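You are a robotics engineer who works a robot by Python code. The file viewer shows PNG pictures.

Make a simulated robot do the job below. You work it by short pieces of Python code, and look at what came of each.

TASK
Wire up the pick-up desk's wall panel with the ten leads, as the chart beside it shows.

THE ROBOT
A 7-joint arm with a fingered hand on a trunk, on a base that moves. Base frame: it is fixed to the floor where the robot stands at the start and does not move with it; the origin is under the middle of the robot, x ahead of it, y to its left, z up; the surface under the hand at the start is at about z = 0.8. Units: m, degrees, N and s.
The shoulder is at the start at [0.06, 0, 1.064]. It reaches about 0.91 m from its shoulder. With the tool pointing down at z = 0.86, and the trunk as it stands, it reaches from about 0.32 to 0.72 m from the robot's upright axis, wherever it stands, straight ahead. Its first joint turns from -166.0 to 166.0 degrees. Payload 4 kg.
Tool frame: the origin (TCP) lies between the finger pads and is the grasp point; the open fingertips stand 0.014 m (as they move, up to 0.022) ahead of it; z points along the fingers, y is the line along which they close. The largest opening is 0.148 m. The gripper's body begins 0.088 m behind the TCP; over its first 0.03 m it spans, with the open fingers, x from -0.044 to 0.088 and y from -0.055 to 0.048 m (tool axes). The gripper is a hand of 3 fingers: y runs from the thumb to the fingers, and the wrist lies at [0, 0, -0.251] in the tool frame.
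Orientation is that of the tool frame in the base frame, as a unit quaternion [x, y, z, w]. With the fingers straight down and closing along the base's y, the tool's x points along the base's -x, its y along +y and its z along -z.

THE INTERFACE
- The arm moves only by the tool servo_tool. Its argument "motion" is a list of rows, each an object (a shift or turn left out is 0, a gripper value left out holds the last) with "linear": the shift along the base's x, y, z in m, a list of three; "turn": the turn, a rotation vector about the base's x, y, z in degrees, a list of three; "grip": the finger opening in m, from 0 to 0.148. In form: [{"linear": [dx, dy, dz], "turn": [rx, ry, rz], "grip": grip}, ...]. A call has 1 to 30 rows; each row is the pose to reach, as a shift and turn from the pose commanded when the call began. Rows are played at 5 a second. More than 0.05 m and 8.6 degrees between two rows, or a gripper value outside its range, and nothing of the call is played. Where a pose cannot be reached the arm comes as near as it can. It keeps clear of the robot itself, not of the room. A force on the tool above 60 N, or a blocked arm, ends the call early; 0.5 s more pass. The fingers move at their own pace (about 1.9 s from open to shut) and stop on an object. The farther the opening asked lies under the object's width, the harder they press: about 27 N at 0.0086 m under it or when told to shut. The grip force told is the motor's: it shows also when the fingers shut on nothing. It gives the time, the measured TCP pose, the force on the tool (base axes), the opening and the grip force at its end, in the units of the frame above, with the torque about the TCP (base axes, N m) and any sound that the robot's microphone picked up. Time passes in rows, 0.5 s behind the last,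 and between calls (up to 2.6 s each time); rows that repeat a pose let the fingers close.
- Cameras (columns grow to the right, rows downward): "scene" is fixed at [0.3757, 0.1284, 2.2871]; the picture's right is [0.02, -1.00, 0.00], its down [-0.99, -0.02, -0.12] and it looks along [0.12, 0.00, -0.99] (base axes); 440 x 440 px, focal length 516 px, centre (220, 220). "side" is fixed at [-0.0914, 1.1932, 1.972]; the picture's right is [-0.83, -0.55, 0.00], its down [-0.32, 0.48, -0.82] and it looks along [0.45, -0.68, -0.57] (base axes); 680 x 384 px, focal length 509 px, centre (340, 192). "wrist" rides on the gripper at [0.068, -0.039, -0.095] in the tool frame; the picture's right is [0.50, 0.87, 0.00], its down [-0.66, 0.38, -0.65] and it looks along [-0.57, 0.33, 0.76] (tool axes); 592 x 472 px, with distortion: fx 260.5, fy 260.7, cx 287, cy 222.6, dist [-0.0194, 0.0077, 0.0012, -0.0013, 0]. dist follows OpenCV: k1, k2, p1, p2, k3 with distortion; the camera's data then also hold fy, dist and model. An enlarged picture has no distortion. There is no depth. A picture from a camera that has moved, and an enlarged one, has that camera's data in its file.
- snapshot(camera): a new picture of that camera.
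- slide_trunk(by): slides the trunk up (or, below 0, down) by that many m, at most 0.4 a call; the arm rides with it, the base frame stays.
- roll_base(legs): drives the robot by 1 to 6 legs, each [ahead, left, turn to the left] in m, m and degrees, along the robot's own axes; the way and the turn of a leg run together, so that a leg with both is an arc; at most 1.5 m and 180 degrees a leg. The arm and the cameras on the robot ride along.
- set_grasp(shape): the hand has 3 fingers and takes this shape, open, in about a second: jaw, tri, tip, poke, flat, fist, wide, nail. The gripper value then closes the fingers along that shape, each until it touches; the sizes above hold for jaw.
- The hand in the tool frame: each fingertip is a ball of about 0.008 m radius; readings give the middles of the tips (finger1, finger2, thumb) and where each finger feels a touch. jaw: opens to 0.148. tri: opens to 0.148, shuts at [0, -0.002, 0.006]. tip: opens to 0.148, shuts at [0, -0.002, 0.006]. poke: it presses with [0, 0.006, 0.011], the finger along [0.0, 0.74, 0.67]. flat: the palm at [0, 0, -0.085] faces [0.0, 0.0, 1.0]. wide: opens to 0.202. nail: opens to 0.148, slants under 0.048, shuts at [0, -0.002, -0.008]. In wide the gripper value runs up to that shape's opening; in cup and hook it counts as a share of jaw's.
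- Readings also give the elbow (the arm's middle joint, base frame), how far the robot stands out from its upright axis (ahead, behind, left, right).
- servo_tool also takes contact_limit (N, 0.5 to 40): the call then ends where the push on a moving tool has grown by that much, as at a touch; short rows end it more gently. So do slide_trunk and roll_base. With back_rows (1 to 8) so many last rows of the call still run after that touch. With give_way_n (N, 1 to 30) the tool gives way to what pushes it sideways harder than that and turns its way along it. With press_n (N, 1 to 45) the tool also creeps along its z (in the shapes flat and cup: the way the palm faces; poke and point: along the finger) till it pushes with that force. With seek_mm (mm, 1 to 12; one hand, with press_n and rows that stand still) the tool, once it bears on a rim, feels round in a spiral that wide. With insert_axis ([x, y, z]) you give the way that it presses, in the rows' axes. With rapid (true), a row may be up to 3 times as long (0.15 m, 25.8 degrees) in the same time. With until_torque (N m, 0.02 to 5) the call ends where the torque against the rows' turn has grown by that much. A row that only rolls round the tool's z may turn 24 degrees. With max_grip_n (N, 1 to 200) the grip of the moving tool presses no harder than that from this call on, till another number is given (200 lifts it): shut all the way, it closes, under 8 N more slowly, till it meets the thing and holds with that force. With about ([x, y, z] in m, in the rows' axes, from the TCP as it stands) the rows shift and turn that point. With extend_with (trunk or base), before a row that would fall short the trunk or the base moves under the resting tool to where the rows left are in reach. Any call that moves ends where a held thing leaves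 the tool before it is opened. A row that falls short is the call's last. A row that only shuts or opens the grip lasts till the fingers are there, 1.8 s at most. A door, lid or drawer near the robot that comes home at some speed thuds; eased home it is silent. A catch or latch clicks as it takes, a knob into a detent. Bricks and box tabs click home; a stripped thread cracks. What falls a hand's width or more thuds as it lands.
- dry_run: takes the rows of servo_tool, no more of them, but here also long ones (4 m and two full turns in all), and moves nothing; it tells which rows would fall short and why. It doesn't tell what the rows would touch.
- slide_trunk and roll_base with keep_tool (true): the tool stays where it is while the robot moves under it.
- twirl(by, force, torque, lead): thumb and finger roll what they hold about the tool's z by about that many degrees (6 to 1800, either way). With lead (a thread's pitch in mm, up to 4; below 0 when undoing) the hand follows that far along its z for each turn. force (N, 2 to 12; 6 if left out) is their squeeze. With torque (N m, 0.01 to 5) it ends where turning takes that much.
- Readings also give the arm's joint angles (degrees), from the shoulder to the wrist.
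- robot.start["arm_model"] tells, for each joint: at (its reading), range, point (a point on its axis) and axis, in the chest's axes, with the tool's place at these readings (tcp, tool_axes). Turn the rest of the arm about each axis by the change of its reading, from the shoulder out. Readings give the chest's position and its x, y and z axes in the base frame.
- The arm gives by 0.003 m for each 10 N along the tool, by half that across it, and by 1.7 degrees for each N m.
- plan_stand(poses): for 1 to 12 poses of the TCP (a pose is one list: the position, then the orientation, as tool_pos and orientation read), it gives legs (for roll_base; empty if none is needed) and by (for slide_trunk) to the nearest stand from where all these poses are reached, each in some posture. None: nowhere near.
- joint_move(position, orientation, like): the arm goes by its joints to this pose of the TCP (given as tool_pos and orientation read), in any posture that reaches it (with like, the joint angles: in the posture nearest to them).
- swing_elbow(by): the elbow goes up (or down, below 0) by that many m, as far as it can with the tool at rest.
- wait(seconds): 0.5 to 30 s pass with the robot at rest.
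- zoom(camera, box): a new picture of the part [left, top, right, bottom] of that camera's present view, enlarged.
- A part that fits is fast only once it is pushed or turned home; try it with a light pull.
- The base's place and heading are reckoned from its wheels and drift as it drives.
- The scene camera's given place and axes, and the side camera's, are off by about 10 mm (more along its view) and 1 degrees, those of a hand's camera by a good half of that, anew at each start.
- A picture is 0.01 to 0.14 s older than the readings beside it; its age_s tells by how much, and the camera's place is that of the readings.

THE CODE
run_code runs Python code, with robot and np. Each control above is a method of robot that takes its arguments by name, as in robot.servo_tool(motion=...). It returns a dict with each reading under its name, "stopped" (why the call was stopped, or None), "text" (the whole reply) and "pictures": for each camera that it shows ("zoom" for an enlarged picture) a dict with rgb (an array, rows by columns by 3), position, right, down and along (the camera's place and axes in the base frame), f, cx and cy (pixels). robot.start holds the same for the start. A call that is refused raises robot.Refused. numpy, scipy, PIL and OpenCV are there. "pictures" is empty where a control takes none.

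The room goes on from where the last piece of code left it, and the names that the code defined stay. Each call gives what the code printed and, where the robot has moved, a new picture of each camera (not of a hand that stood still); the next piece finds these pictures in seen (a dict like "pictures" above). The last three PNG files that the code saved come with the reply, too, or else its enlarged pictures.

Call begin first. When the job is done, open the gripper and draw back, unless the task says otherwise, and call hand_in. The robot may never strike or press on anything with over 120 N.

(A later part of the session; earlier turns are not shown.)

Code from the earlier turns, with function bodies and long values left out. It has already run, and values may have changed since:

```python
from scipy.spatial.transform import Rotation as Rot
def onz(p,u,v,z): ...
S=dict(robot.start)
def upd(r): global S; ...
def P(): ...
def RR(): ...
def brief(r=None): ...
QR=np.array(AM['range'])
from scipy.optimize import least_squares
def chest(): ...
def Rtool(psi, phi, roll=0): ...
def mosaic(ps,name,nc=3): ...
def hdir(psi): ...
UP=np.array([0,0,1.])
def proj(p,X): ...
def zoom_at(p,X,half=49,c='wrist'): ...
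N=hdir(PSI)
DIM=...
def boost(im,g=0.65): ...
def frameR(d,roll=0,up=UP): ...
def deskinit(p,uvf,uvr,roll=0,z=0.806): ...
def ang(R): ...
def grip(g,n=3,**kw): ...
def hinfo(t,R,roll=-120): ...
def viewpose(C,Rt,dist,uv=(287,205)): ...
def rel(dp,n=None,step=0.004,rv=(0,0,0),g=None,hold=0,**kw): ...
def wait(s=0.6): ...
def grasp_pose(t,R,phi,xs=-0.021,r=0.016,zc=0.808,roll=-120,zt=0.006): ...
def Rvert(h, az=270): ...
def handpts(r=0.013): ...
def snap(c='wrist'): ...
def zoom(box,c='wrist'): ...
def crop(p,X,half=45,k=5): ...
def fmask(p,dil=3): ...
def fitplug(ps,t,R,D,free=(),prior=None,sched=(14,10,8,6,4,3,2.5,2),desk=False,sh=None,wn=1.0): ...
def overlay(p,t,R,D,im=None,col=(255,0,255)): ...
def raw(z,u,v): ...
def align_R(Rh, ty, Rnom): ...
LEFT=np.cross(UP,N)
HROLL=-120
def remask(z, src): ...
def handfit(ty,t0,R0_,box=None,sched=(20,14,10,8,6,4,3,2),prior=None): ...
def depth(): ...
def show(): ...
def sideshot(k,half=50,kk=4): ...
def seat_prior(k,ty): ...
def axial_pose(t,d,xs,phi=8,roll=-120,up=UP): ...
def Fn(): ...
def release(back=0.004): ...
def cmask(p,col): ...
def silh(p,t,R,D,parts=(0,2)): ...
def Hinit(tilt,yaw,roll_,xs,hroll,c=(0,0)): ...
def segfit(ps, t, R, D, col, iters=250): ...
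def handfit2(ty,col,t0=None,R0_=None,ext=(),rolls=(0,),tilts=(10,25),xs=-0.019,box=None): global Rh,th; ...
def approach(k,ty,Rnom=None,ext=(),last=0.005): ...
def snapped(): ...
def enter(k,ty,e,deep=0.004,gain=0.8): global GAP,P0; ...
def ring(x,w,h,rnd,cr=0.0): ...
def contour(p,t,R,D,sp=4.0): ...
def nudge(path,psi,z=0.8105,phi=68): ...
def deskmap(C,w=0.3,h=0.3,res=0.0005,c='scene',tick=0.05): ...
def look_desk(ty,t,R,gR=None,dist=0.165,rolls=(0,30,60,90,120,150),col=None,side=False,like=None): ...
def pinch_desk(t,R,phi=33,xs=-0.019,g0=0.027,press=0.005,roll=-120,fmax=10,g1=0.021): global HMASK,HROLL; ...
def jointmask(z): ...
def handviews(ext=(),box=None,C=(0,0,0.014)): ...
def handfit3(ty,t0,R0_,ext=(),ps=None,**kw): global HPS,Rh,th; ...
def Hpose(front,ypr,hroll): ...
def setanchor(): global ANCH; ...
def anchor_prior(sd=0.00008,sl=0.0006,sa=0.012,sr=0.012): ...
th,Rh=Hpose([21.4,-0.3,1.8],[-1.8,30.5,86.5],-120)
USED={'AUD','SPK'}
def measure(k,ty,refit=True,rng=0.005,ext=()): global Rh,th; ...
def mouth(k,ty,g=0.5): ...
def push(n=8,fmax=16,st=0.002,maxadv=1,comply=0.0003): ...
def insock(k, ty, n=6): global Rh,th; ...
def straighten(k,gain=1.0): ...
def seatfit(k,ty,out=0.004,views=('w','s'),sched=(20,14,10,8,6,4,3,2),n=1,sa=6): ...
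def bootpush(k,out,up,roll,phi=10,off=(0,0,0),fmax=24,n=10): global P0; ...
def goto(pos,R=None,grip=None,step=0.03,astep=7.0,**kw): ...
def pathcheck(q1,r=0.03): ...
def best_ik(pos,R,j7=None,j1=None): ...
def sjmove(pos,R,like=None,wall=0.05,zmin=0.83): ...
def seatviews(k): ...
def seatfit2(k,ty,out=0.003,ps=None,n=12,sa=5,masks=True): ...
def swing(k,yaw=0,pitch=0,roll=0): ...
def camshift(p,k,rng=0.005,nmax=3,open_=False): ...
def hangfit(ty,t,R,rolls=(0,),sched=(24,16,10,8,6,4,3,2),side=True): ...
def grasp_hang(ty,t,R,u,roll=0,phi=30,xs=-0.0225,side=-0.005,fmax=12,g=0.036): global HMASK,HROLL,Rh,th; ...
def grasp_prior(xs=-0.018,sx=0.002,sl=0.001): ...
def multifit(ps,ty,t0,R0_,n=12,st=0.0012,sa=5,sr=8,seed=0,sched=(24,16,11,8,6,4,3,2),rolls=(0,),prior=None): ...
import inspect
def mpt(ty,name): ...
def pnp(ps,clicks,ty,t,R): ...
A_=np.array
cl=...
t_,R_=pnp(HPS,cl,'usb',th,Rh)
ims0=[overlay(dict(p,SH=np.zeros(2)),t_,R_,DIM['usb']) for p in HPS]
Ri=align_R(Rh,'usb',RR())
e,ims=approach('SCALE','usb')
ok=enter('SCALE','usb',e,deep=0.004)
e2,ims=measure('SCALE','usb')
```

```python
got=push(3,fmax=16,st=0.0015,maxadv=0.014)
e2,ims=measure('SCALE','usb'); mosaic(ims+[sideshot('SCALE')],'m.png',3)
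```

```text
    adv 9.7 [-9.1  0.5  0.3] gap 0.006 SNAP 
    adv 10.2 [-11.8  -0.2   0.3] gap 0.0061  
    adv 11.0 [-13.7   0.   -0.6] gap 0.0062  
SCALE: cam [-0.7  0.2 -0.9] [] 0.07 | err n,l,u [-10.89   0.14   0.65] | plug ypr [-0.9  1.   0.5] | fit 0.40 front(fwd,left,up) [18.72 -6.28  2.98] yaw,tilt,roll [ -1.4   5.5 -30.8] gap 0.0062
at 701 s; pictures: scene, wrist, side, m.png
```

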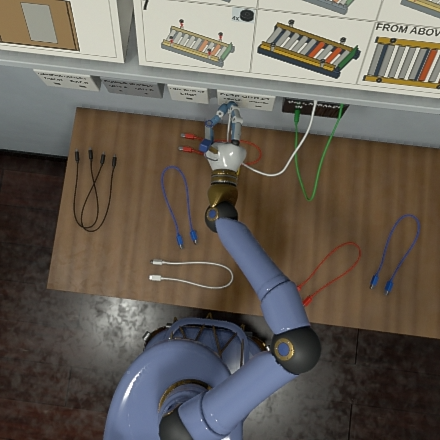

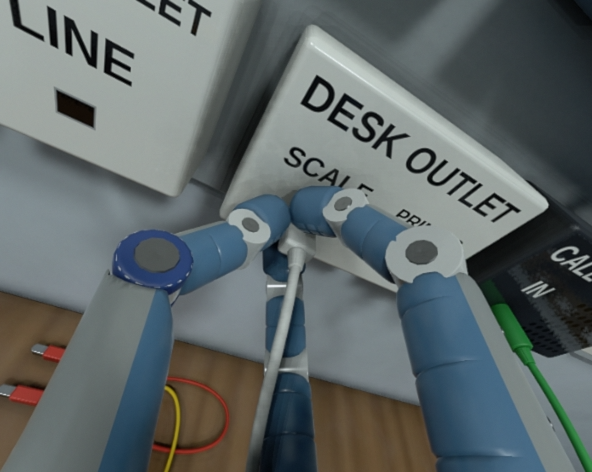

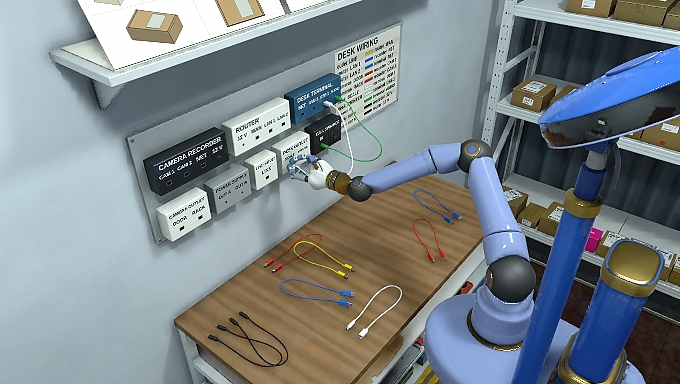

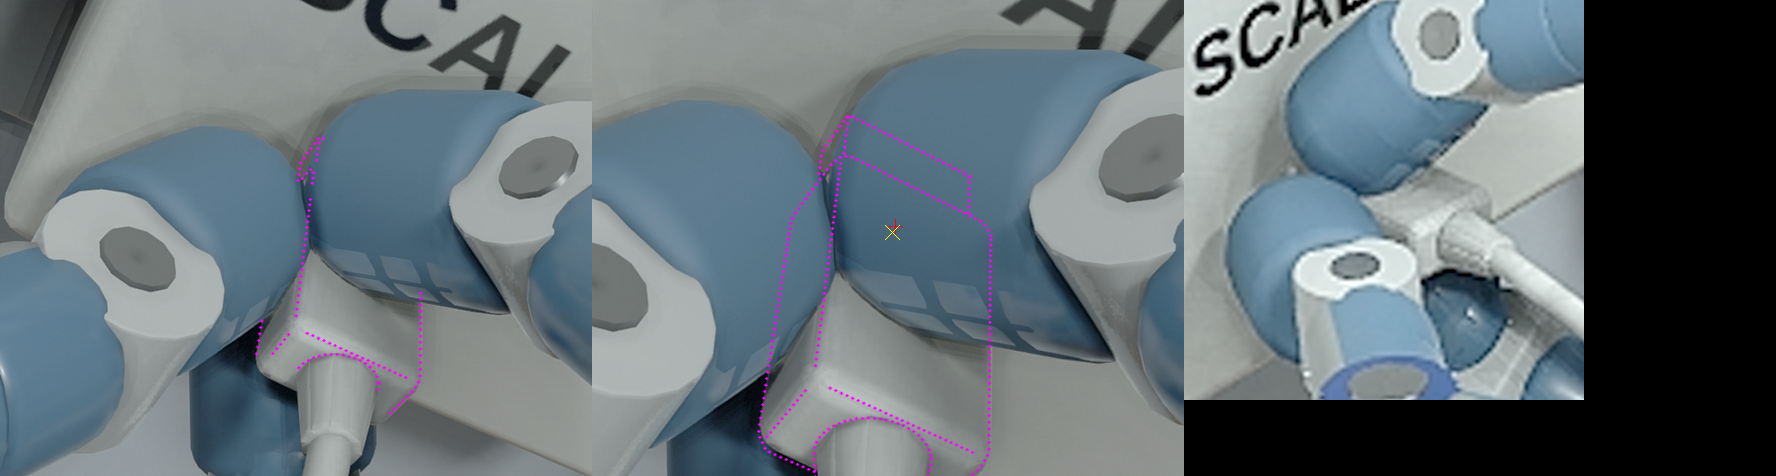

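```python
release(0.005); USED.add('SCALE')
rel(-N*0.02+UP*0.01,step=0.006,g=0.07); rel(-N*0.05+UP*0.06,step=0.012); show()
t_,R_,ims=seatfit2('SCALE','usb',0.0)
mosaic(ims,'m.png',2)
```

```text
t 702.4 pos [0.771, 0.1475, 1.1364] F(n,l,u) [-5.8 -0.7  0.3] gap 0.0061 gf 12.0 r [10.7  9.7  6.8] touch XXX
t 709.4 pos [0.6927, 0.1577, 1.2057] F(n,l,u) [-0.5  0.8 -0.2] gap 0.0693 gf 0.0 r [42.8 42.  42.8] touch ---
cam [ 0.6  0.4 -0.4] ['LINE', 'TNET', 'USB1'] 0.08
SCALE: out 0.3 mm, ypr [-0.1 -0.4 -3.9], score 0.41 [array([-0.1,  0.2]), array([ 0. , -0.1])]
SCALE: out 0.3 mm, ypr [-0.   0.4  1.8], score 0.39 [array([0.1, 0. ]), array([-0.,  0.])]
at 710 s; pictures: scene, wrist, side, m.png
```

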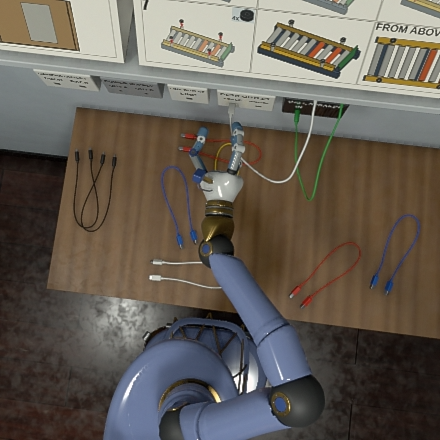

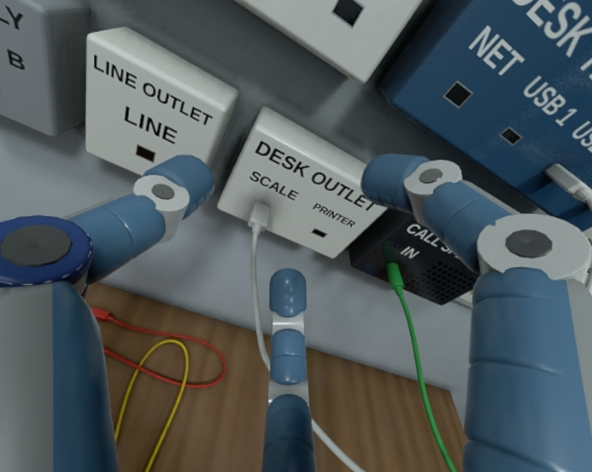

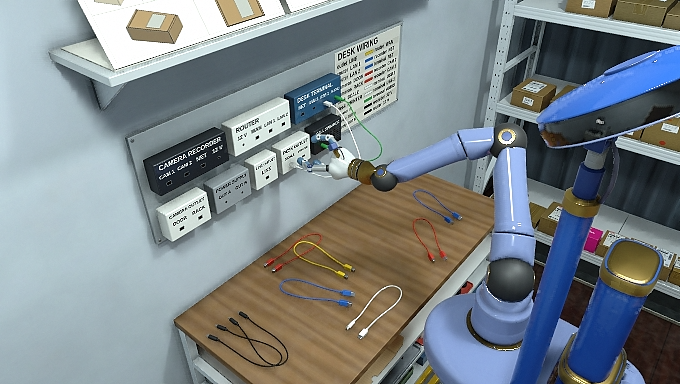

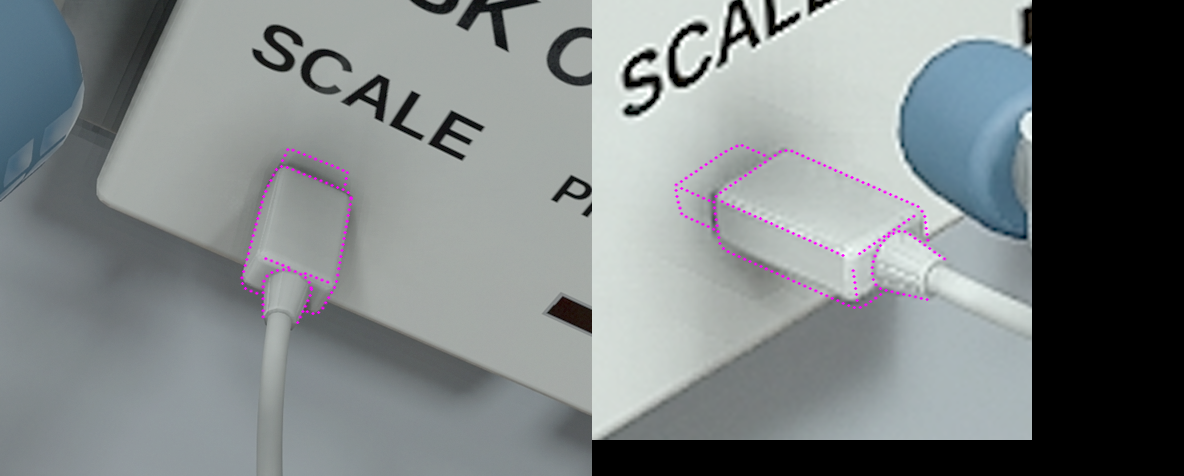

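```python
rel(-N*0.10+UP*0.06+LEFT*0.03,step=0.02); brief()
mosaic([deskmap(np.array([0.42,0.26,0.807]),0.26,0.30)],'m.png',1)
```

```text
t 711.5 pos [0.5946, 0.1973, 1.2634] F [0.1, -0.2, -0.1] T [0.03, -0.02, -0.03] gap 0.0693 gf 0.1 stop None J [89.5, 32.6, 108.0, 132.1, 27.9, -41.8, 38.3]
at 712 s; pictures: scene, wrist, side, m.png
```

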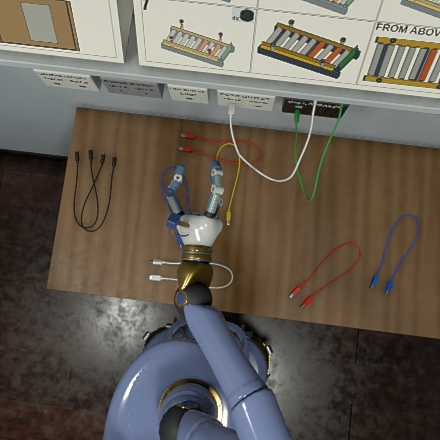

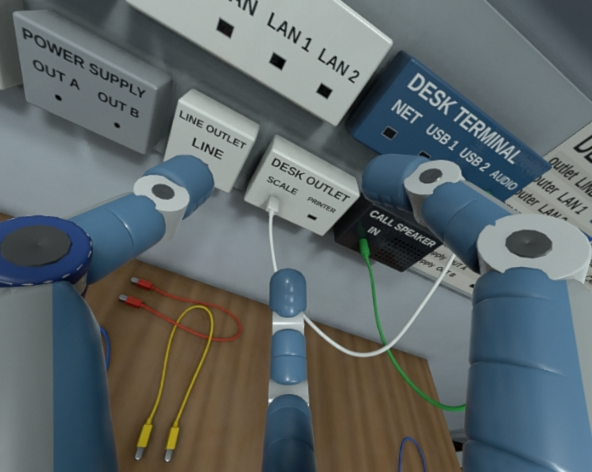

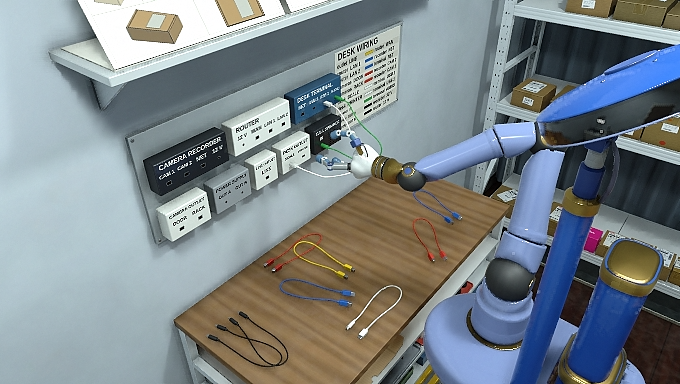

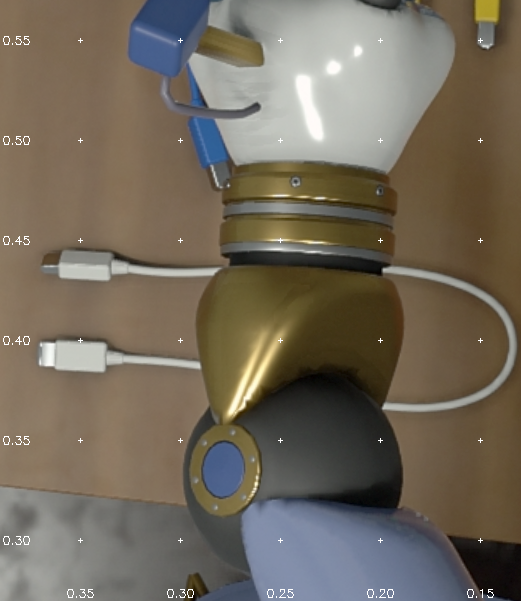

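```python
t0=np.array([0.438,0.360,0.807]); R0w=frameR(hdir(88),45)
gR=Rtool(88,33,-120); vp=viewpose(t0-R0w[:,0]*0.012,gR,0.165); gp,_=grasp_pose(t0,R0w,33,xs=-0.019,r=0.014)
print(vp,gp,chest()[0])
for p_ in [vp+UP*0.05,gp]:
    q,e,a=best_ik(p_,gR); print(q.round(0),e,a,pathcheck(q))
print(QR)
```

```text
[0.4171 0.3125 0.8441] [0.4373 0.3398 0.8171] [0.0003 0.2392 1.1054]
[  22.   42.    8.  123.   59.   59. -101.] 1.8187463823842118e-06 0.0009626779095999084 (0.166, 0.863)
[  19.   56.   10.  116.   65.   53. -106.] 2.0703662863368138e-06 0.0014125240975804822 (0.16, 0.792)
[[-164.  164.]
 [ -84.  118.]
 [-147.  147.]
 [   2.  147.]
 [-164.  164.]
 [-115.  115.]
 [-172.  172.]]
at 712 s; pictures: none, as the robot has not moved
```

```python
HMASK=None
grip(0.06,2,max_grip_n=200); sjmove(vp+UP*0.06,gR)
t,R,ims,z=look_desk('usb',t0,R0w,gR,side=True)
brief(); mosaic(ims+[boost(z['rgb'])],'m.png',3)
```

```text
jmove [21.9, 39.9, 7.4, 123.1, 59.1, 59.9, -99.6] (0.167, 0.871) 
desk fit [0.4387 0.359  0.8079] [86.6  0.2 56. ] [(0.76, 56), (0.75, 56), (0.75, 56), (0.35, 169), (0.25, 137), (0.2, 7)]
t 716.9 pos [0.4173, 0.3117, 0.8451] F [-0.3, 0.1, -0.4] T [0.01, -0.01, -0.03] gap 0.0596 gf 0.0 stop None J [22.9, 50.5, 8.0, 119.9, 60.9, 55.9, -106.3]
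at 717 s; pictures: scene, wrist, side, m.png
```

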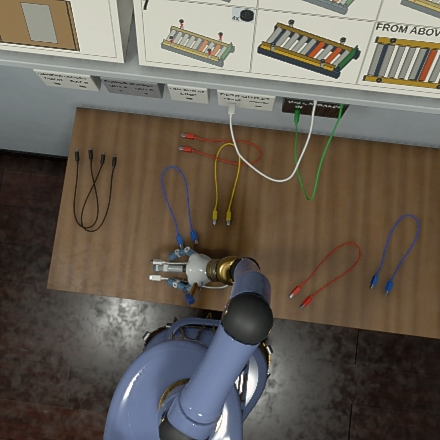

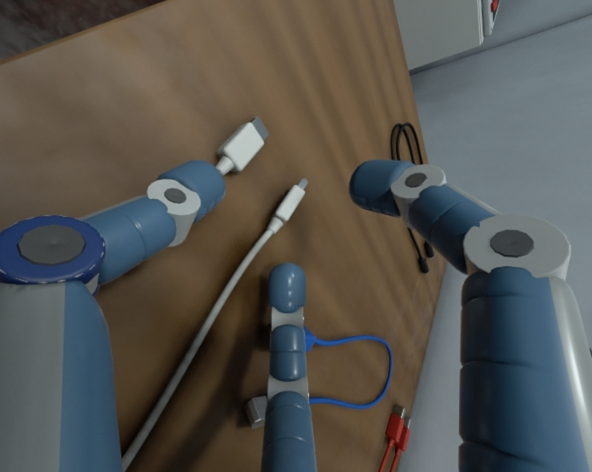

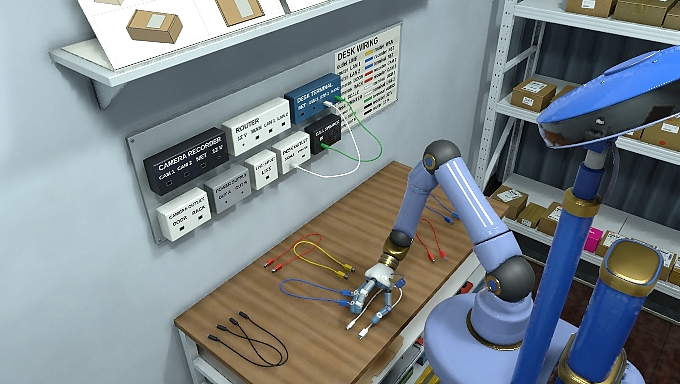

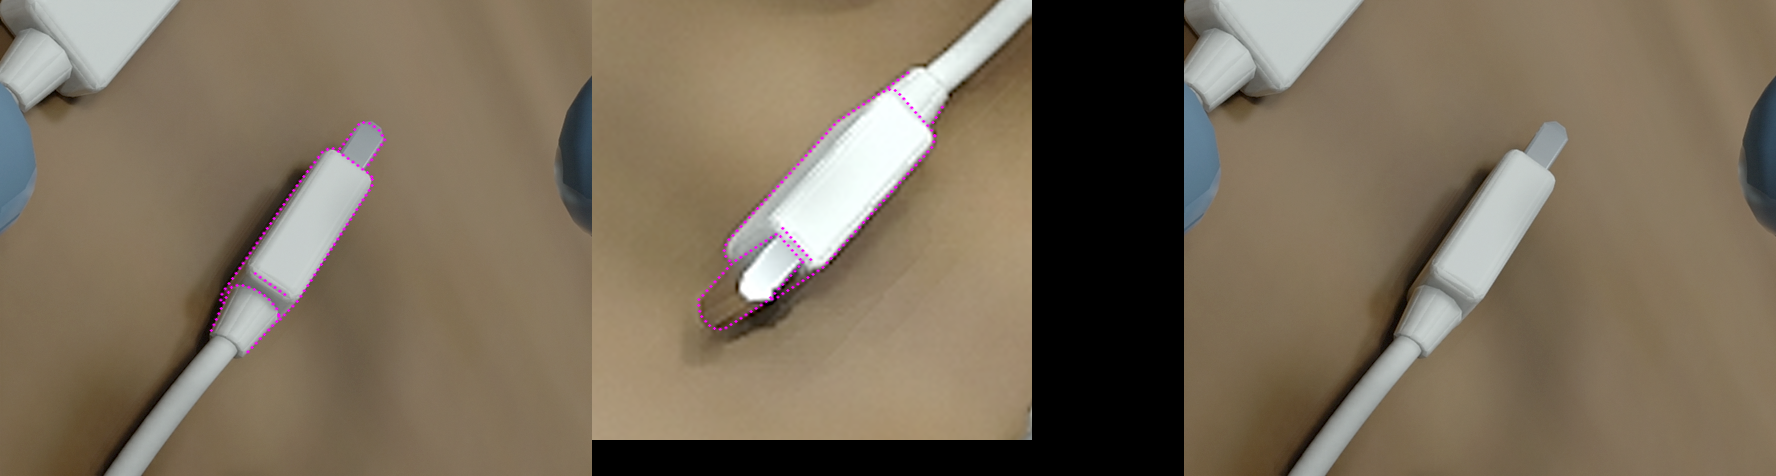

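```python
gp,gR=pinch_desk(t,R,fmax=8)
im0=boost(zoom([207,160,367,288])['rgb'])
rel(UP*0.03,step=0.004); wait(0.5); show()
im1=boost(zoom([207,160,367,288])['rgb'])
mosaic([im0,im1,boost(crop(zoom_at(snap('side'),P(),57,'side'),P(),55,4)['rgb'])],'m.png',3)
```

```text
STOPPED stopped in row 6: the force on the tool changed by as much a
t 721.9 pos [0.4373, 0.3391, 0.821] F(n,l,u) [-0.5 -0.2  1. ] gap 0.0263 gf 0.1 r [22.2 20.9 20.6] touch --X
  stopped: stopped in row 6: the force on the tool changed by as much as was aske
  above plan 3.9
t 722.8 pos [0.4363, 0.3392, 0.82] F(n,l,u) [-0.1 -0.   1.8] gap 0.0201 gf 0.1 r [17.9 17.9 18.1] touch -XX
  stopped: stopped in row 3: the held thing left the tool; the commanded pose is 
t 724.3 pos [0.4374, 0.3381, 0.8193] F(n,l,u) [-0.   0.2  1. ] gap 0.0067 gf 8.2 r [ 7.9 12.9 10.7] touch XXX
t 727.1 pos [0.4363, 0.3391, 0.8468] F(n,l,u) [ 0.3 -0.2 -0.3] gap 0.0 gf 8.2 r [4.3 6.8 6.8] touch ---
at 727 s; pictures: scene, wrist, side, m.png
```

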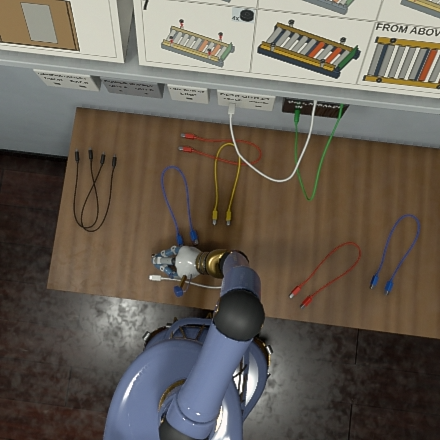

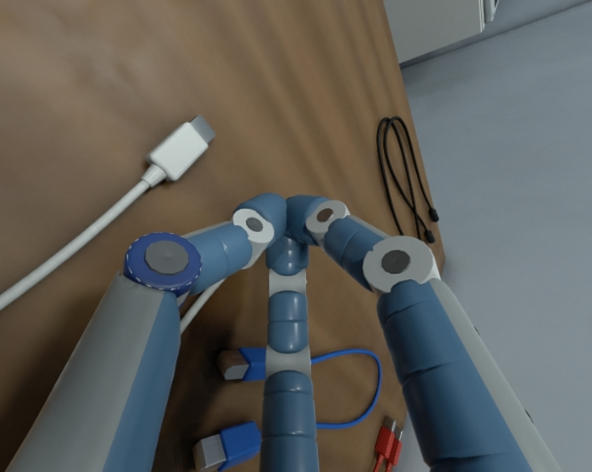

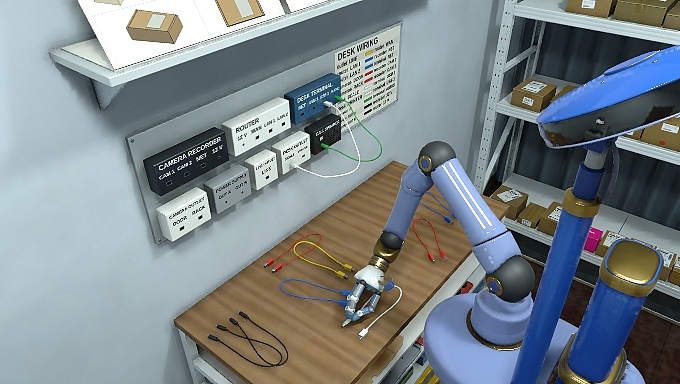

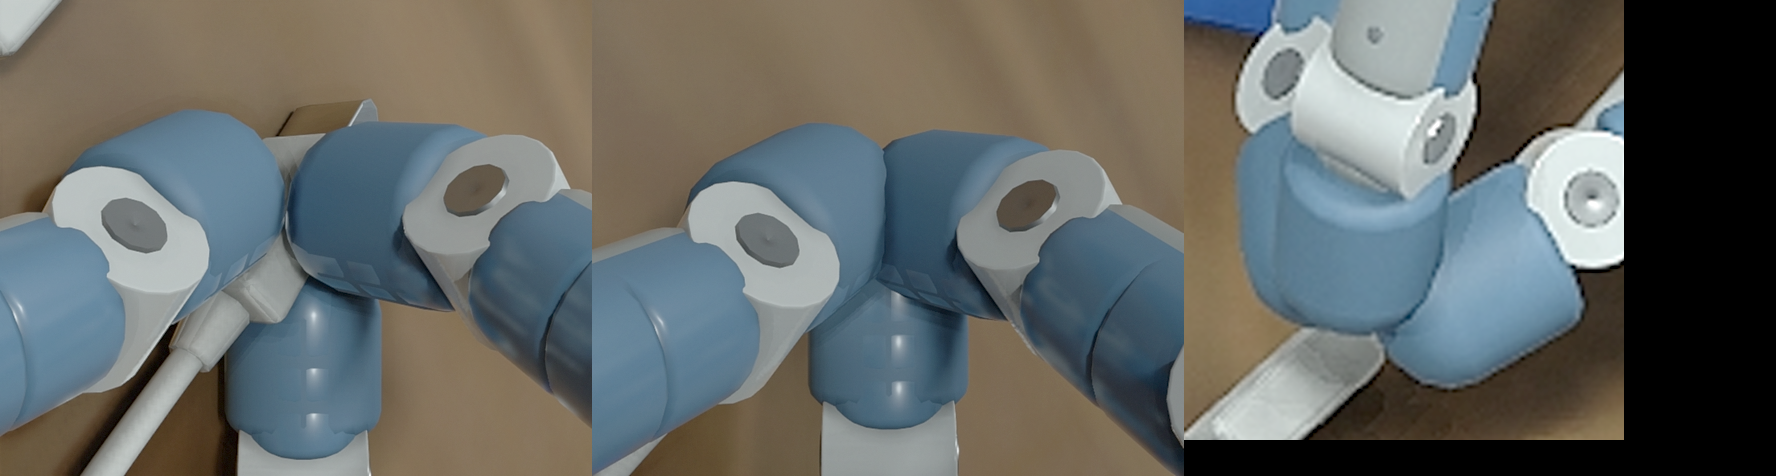

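```python
t,R,ims,z=look_desk('usb',t,R,gR,side=True)
brief(); mosaic(ims+[boost(z['rgb'])],'m.png',3)
```

```text
desk fit [0.4419 0.358  0.8081] [80.9 -0.1 49. ] [(0.23, 49), (0.22, 115), (0.2, 149), (0.19, 6), (0.18, 57), (0.18, 150)]
t 729.2 pos [0.4176, 0.3116, 0.8448] F [1.4, -0.4, 0.1] T [0.01, 0.01, 0.01] gap 0.0599 gf 0.0 stop None J [23.1, 49.7, 8.1, 121.0, 62.4, 55.0, -106.8]
at 729 s; pictures: scene, wrist, side, m.png
```

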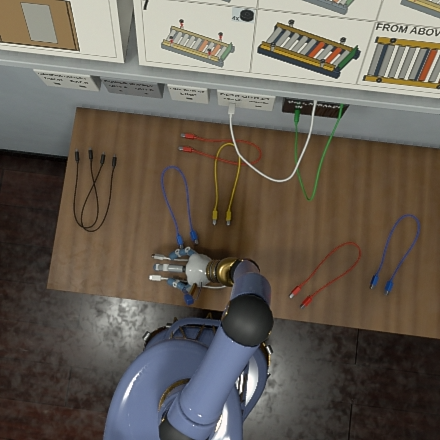

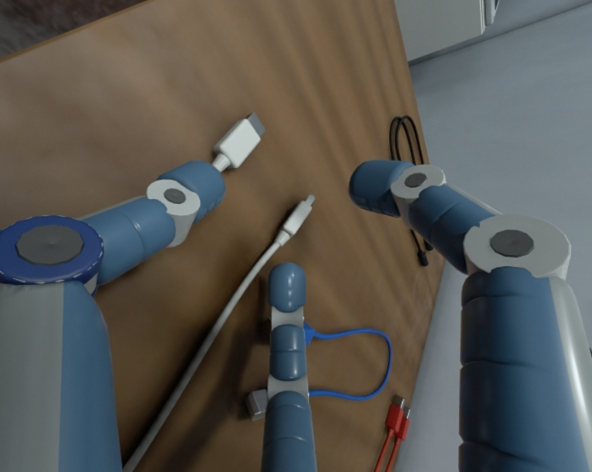

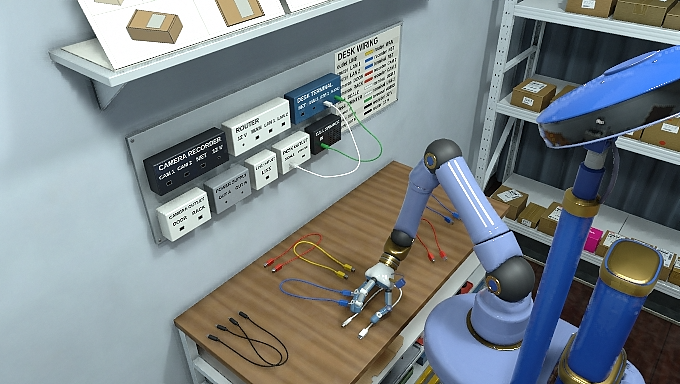

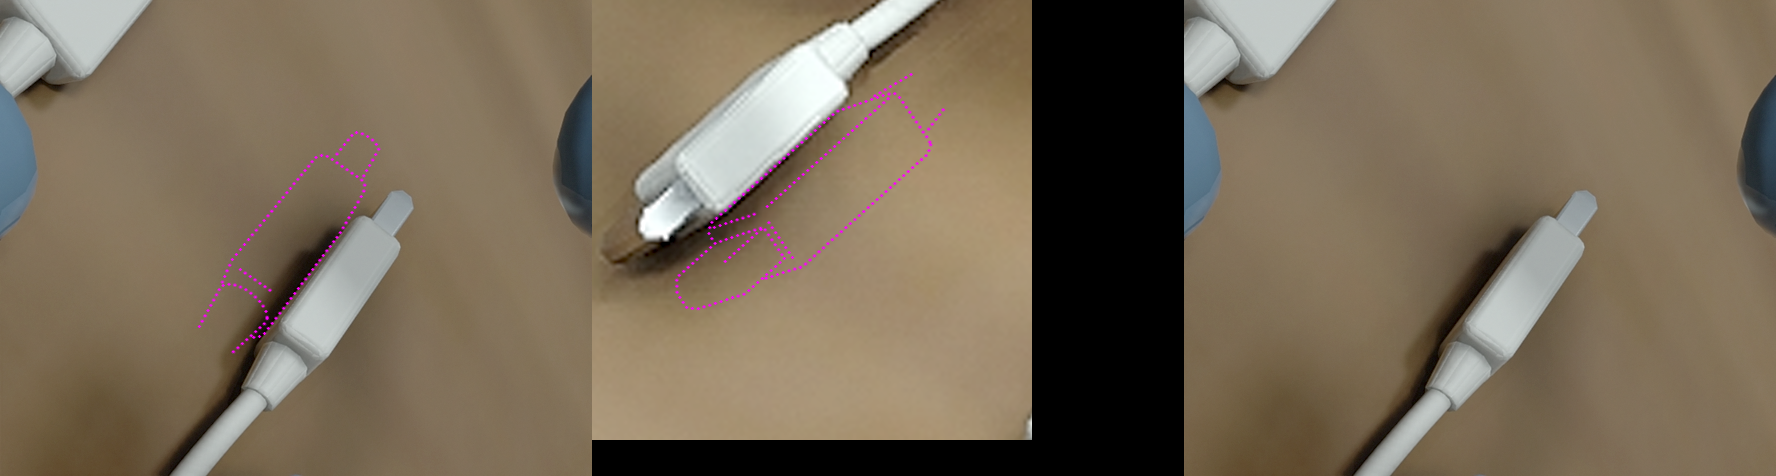

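```python
def refit_desk(ty,z,uvf,uvr,rolls=(0,30,60,90,120,150),side=True,free=()):
    t,R=deskinit(z,uvf,uvr,z=0.811); t[2]=0.807; ps=[z]
    if side:
        e=crop(zoom_at(snap('side'),t,57,'side'),t-R[:,0]*0.01,55,4); e['mask']=fmask(e); ps.append(e)
    if DIM[ty]['rnd']: rolls=(0,)
    res=[]
    for ro in rolls:
        t1,R1,D,sco=fitplug(ps,t,frameR(R[:,0],ro),DIM[ty],desk=True,sched=(24,18,14,10,8,6,4,3,2),free=free); res.append((sco,t1,R1,[p['SH'].copy() for p in ps],D))
    res.sort(key=lambda r:-r[0]); sco,t,R,SH,D=res[0]
    for p,s_ in zip(ps,SH): p['SH']=s_
    print('desk fit',t,ang(R),[(round(r[0],2),int(ang(r[2])[2])) for r in res],{k:round(D[k]*1000,1) for k in free})
    return t,R,[overlay(p,t,R,D) for p in ps],ps
t,R,ims,ps=refit_desk('usb',z,(382,232),(300,345))
mosaic(ims,'m.png',3)
```

```text
desk fit [0.4538 0.3569 0.8082] [81.6  0.1 55. ] [(0.77, 55), (0.77, 55), (0.77, 55), (0.33, 13), (0.23, -175), (0.21, 154)] {}
at 729 s; pictures: m.png
```

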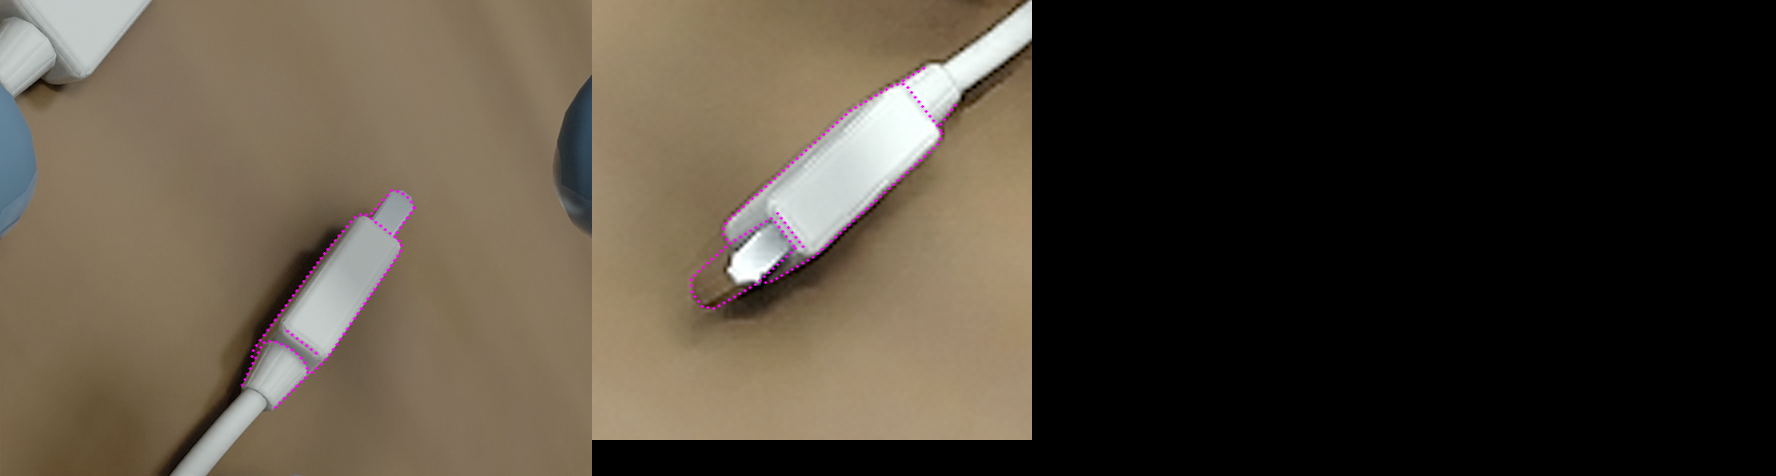

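```python
def clear_to(pos,R,r,segs):
    Hp=handpts(r); X=R.apply(Hp[:,:3])+pos; out=[]
    for a,b,rad in segs:
        a=np.array(a);b=np.array(b); s=np.clip((X-a)@(b-a)/((b-a)@(b-a)),0,1); d=np.linalg.norm(X-a-s[:,None]*(b-a),axis=1)-Hp[:,3]-rad; out.append(round(d.min()*1000,1))
    return out
def pinch2(t,R,phi=33,xs=-0.019,g0=0.027,gend=0.003,roll=-120,fmax=10,rend=0.0125):
    global HMASK,HROLL
    gp,gR=grasp_pose(t,R,phi,xs=xs,r=rend,roll=roll); k=0.5*np.cos(np.radians(phi))
    zz=lambda g:gp[2]+(max(0.008+g/2,rend)-rend)*k
    goto(gp+[0,0,0.03],gR,grip=g0,max_grip_n=200); grip(g0,2)
    goto(gp+[0,0,0.013],gR,step=0.005); wait(0.5)
    goto(gp+[0,0,0.0],gR,step=0.002,contact_limit=2.5); show(); dz=P()[2]-zz(g0); print('  desk vs plan %.1f'%(dz*1000)); dz=np.clip(dz,-0.001,0.001)
    for g in (0.021,0.016,0.011):
        for it in range(2):
            goto(np.r_[gp[:2],zz(g)+dz-0.002],gR,step=0.001,grip=g,max_grip_n=5); 
            if not S['stopped']: break
    wait(0.5); show()
    for it in range(2):
        goto(np.r_[gp[:2],zz(gend)+dz-0.002],gR,step=0.001,grip=gend,max_grip_n=fmax)
        if not S['stopped']: break
    grip(gend,3); show()
    HMASK=None; HROLL=roll
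    return gp,gR
gp,gR=grasp_pose(t,R,33,xs=-0.019,r=0.0125)
print(clear_to(gp+UP*0.004,gR,0.0215,[((0.478,0.28,0.808),(0.53,0.293,0.808),0.009)]))
gp,gR=pinch2(t,R)
im0=boost(zoom([207,160,367,288])['rgb'])
rel(UP*0.03,step=0.004); wait(0.5); show()
im1=boost(zoom([207,160,367,288])['rgb'])
mosaic([im0,im1,boost(crop(zoom_at(snap('side'),P(),57,'side'),P(),55,4)['rgb'])],'m.png',3)
```

```text
[np.float64(-4.3)]
STOPPED stopped in row 5: the force on the tool changed by as much a
t 734.1 pos [0.4493, 0.337, 0.8239] F(n,l,u) [-0.2  1.1  0.8] gap 0.0268 gf 0.1 r [20.5 20.7 21.3] touch -X-
  stopped: stopped in row 5: the force on the tool changed by as much as was aske
  desk vs plan 3.6
STOPPED stopped in row 7: the held thing left the tool; the commande
t 740.2 pos [0.4509, 0.3364, 0.8172] F(n,l,u) [ 2.2 -1.3  8.7] gap 0.0132 gf 5.0 r [11.2 10.6 11.1] touch XXX
t 741.8 pos [0.4523, 0.3366, 0.8149] F(n,l,u) [ 3.4 -1.4 13.4] gap 0.0133 gf 10.0 r [11.6 10.2 10.5] touch XXX
t 744.4 pos [0.4503, 0.3382, 0.8355] F(n,l,u) [ 0.1  0.7 -0.2] gap 0.0039 gf 0.0 r [7.7 8.  8.1] touch ---
at 744 s; pictures: scene, wrist, side, m.png
```

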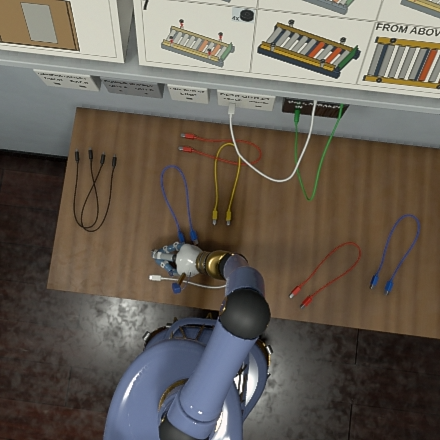

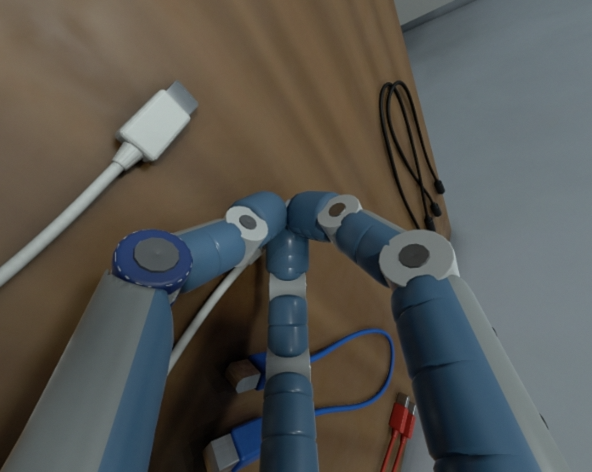

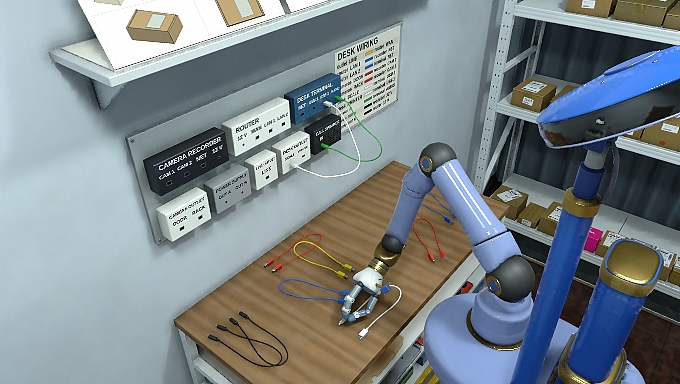

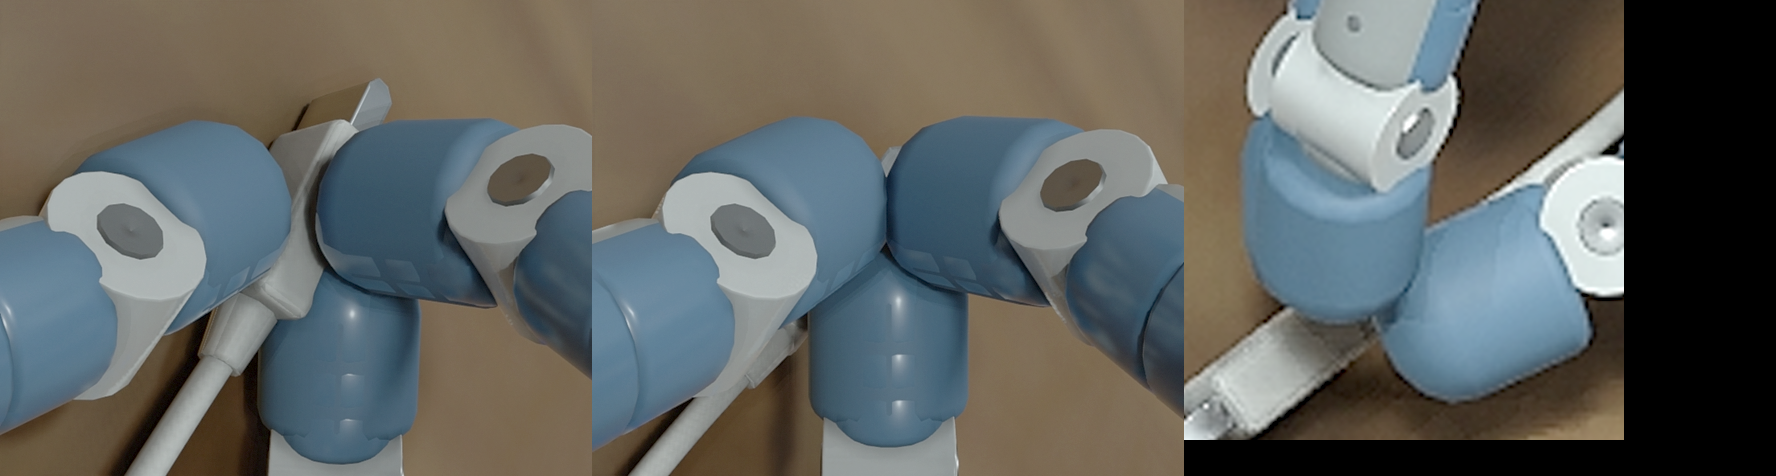

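```python
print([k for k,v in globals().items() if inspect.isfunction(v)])
rel(UP*0.06,step=0.015,g=0.06,max_grip_n=200)
p=snap('scene'); 
for uv in [(76,108),(47,290)]: print(onz(p,*uv,0.8))
mosaic([deskmap(np.array([0.48,0.50,0.807]),0.44,0.40,res=0.0006)],'m.png',1)
```

```text
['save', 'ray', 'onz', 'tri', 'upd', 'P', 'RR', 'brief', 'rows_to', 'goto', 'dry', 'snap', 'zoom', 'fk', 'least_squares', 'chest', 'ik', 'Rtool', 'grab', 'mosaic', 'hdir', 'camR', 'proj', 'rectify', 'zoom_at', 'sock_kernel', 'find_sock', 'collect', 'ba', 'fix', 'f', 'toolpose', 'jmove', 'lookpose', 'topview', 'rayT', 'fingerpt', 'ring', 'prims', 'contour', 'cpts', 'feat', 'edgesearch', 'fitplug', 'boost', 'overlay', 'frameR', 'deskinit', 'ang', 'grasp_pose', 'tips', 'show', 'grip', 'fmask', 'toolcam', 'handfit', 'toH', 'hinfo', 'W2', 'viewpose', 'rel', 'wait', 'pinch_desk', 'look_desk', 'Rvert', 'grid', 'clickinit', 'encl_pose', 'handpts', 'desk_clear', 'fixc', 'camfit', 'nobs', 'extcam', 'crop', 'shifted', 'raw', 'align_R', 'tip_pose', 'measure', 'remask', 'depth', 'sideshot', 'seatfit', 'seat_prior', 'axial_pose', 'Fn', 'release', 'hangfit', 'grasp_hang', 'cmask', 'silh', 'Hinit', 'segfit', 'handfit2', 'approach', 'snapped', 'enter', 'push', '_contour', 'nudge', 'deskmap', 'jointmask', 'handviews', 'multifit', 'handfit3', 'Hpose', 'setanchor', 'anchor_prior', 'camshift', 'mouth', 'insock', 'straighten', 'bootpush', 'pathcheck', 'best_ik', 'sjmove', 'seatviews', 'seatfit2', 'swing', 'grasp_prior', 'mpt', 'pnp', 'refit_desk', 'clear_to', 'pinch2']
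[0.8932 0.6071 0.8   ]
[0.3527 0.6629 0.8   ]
at 746 s; pictures: scene, wrist, side, m.png
```

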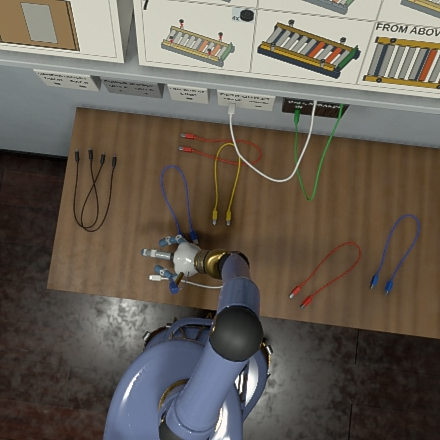

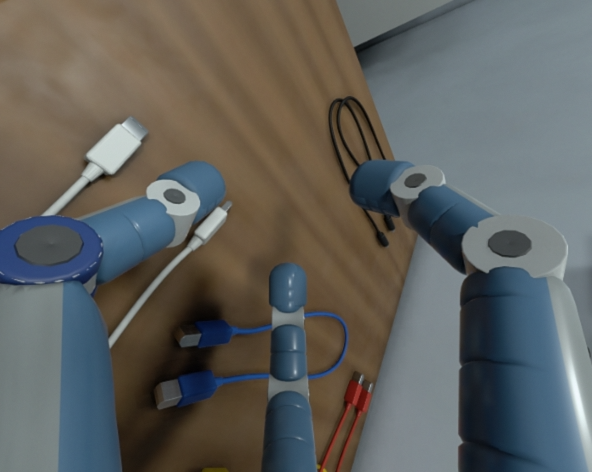

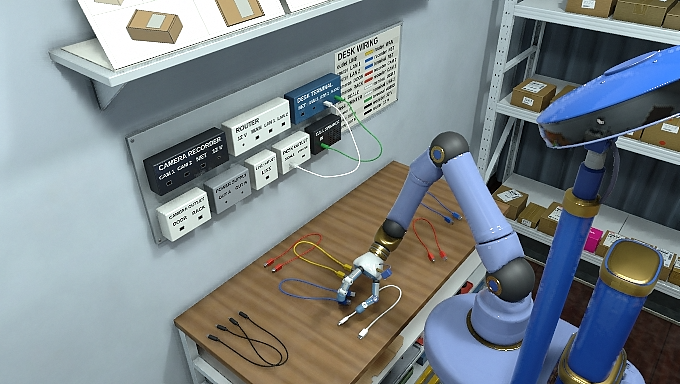

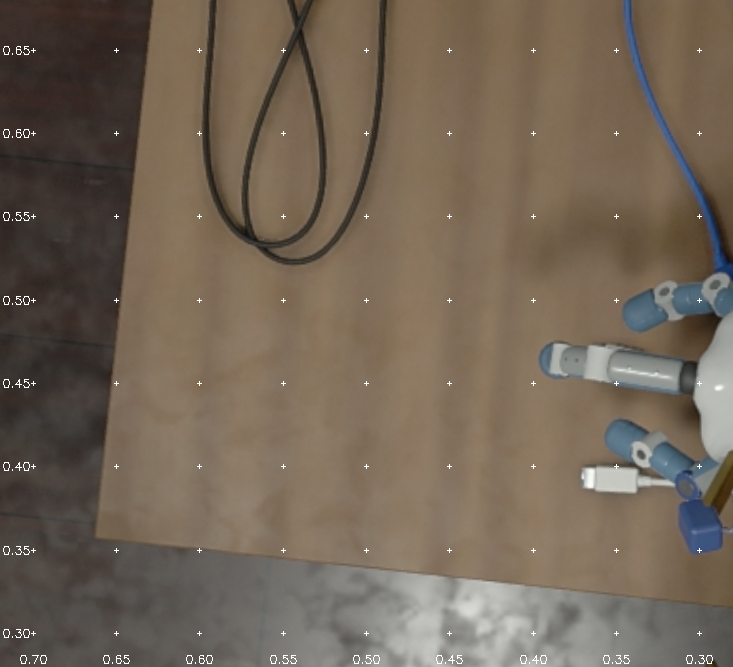

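```python
def locate(ty,C,head,rolls=(0,45,90,135),cams=('wrist','side'),free=()):
    C=np.r_[C[:2],0.807]; ps=[]
    for c in cams:
        if c=='wrist': z=zoom_at(snap(),C,70)
        else: z=crop(zoom_at(snap(c),C,57 if c=='side' else 37,c),C,55 if c=='side' else 78,4 if c=='side' else 3)
        z['mask']=fmask(z); ps.append(z)
    if DIM[ty]['rnd']: rolls=(0,)
    res=[]; d=hdir(head); l=hdir(head+90)
    for ro in rolls:
      for off in (0*d,0.004*l,-0.004*l):
        try: t1,R1,D,sco=fitplug(ps,C+d*0.013+off,frameR(d,ro),DIM[ty],desk=True,sched=(24,16,10,6,4,3,2),free=free)
        except Exception as ex: continue
        res.append((sco,t1,R1,[p['SH'].copy() for p in ps],D))
    res.sort(key=lambda r:-r[0]); sco,t,R,SH,D=res[0]
    for p,s_ in zip(ps,SH): p['SH']=s_
    print('located',t,ang(R),[(round(r[0],2),int(ang(r[2])[2])) for r in res[:5]],{k:round(D[k]*1000,1) for k in free})
    return t,R,[overlay(p,t,R,D) for p in ps],ps
def nail_pick(C,head,sgn=1,g=0.028,like=None):
    Rv=Rvert(head+90*sgn,270); p0=np.r_[C[:2],0.799]+Rv.apply([0,0.003,0])
    if np.degrees((Rv*RR().inv()).magnitude())>30: sjmove(p0+UP*0.10,Rv,like)
    else: goto(p0+UP*0.08,Rv)
    upd(robot.set_grasp(shape='nail')); goto(p0+UP*0.04,Rv,grip=g,max_grip_n=200); grip(g,3)
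    goto(p0+UP*0.018,Rv,step=0.006); wait(0.5); im0=boost(zoom([207,160,367,288])['rgb'])
    goto(p0,Rv,step=0.003,contact_limit=3); show()
    grip(0,6,max_grip_n=5,press_n=3); show()
    rel(UP*0.024,step=0.006); wait(0.5); show()
    return [im0,boost(zoom([207,160,367,288])['rgb'])]
t,R,ims,ps=locate('usb',np.array([0.392,0.349]),88)
for s_ in (1,-1):
    Rv=Rvert(ang(R)[0]+90*s_,270); print(s_,[best_ik(p_,Rv)[0].round(0) for p_ in (np.r_[t[:2],0.9],np.array([0.44,0.70,0.82]))])
mosaic(ims,'m.png',2)
```

```text
located [0.3915 0.3615 0.8051] [ 87.1   0.4 172.6] [(0.59, 172), (0.57, -6), (0.57, -6), (0.57, 173), (0.57, -6)] {}
1 [array([-24.,  21.,   2., 127.,  -2.,  32.,  25.]), array([-52.,  63.,   7.,  63.,  -8.,  55.,  58.])]
-1 [array([  23.,   35.,   59.,  127.,  -46.,   43., -115.]), array([ -55.,   63.,    2.,   62.,   -2.,   55., -125.])]
at 746 s; pictures: m.png
```

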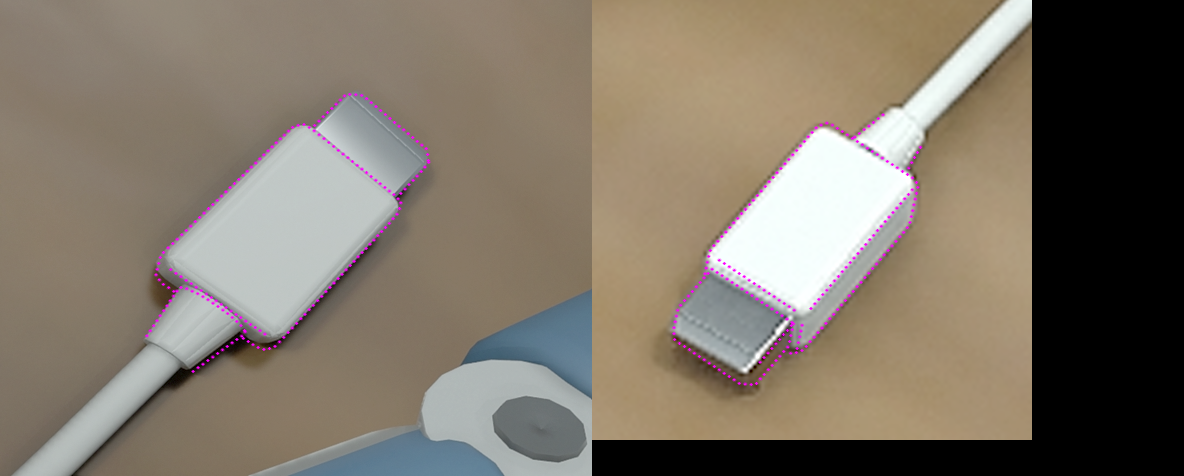

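```python
C=t-R[:,0]*0.013
ims=nail_pick(C,ang(R)[0],1); mosaic(ims,'m.png',2)
```

```text
jmove [-23.5, 20.5, 0.7, 127.9, -0.4, 31.6, 22.3] (0.306, 0.844) 
STOPPED stopped in row 7: the force on the tool changed by as much a
t 754.7 pos [0.3964, 0.348, 0.7988] F(n,l,u) [-0.3 -0.2  0.5] gap 0.0285 gf 0.1 r [21.3 22.  22. ] touch --X
  stopped: stopped in row 7: the force on the tool changed by as much as was aske
t 756.4 pos [0.3956, 0.3488, 0.7984] F(n,l,u) [-0.2 -0.1  2.4] gap 0.0218 gf 4.9 r [18.4 17.3 18. ] touch XXX
t 758.1 pos [0.394, 0.3466, 0.8222] F(n,l,u) [-0.   0.5 -0.2] gap 0.0217 gf 5.0 r [18.4 17.3 17.6] touch XXX
at 758 s; pictures: scene, wrist, side, m.png
```

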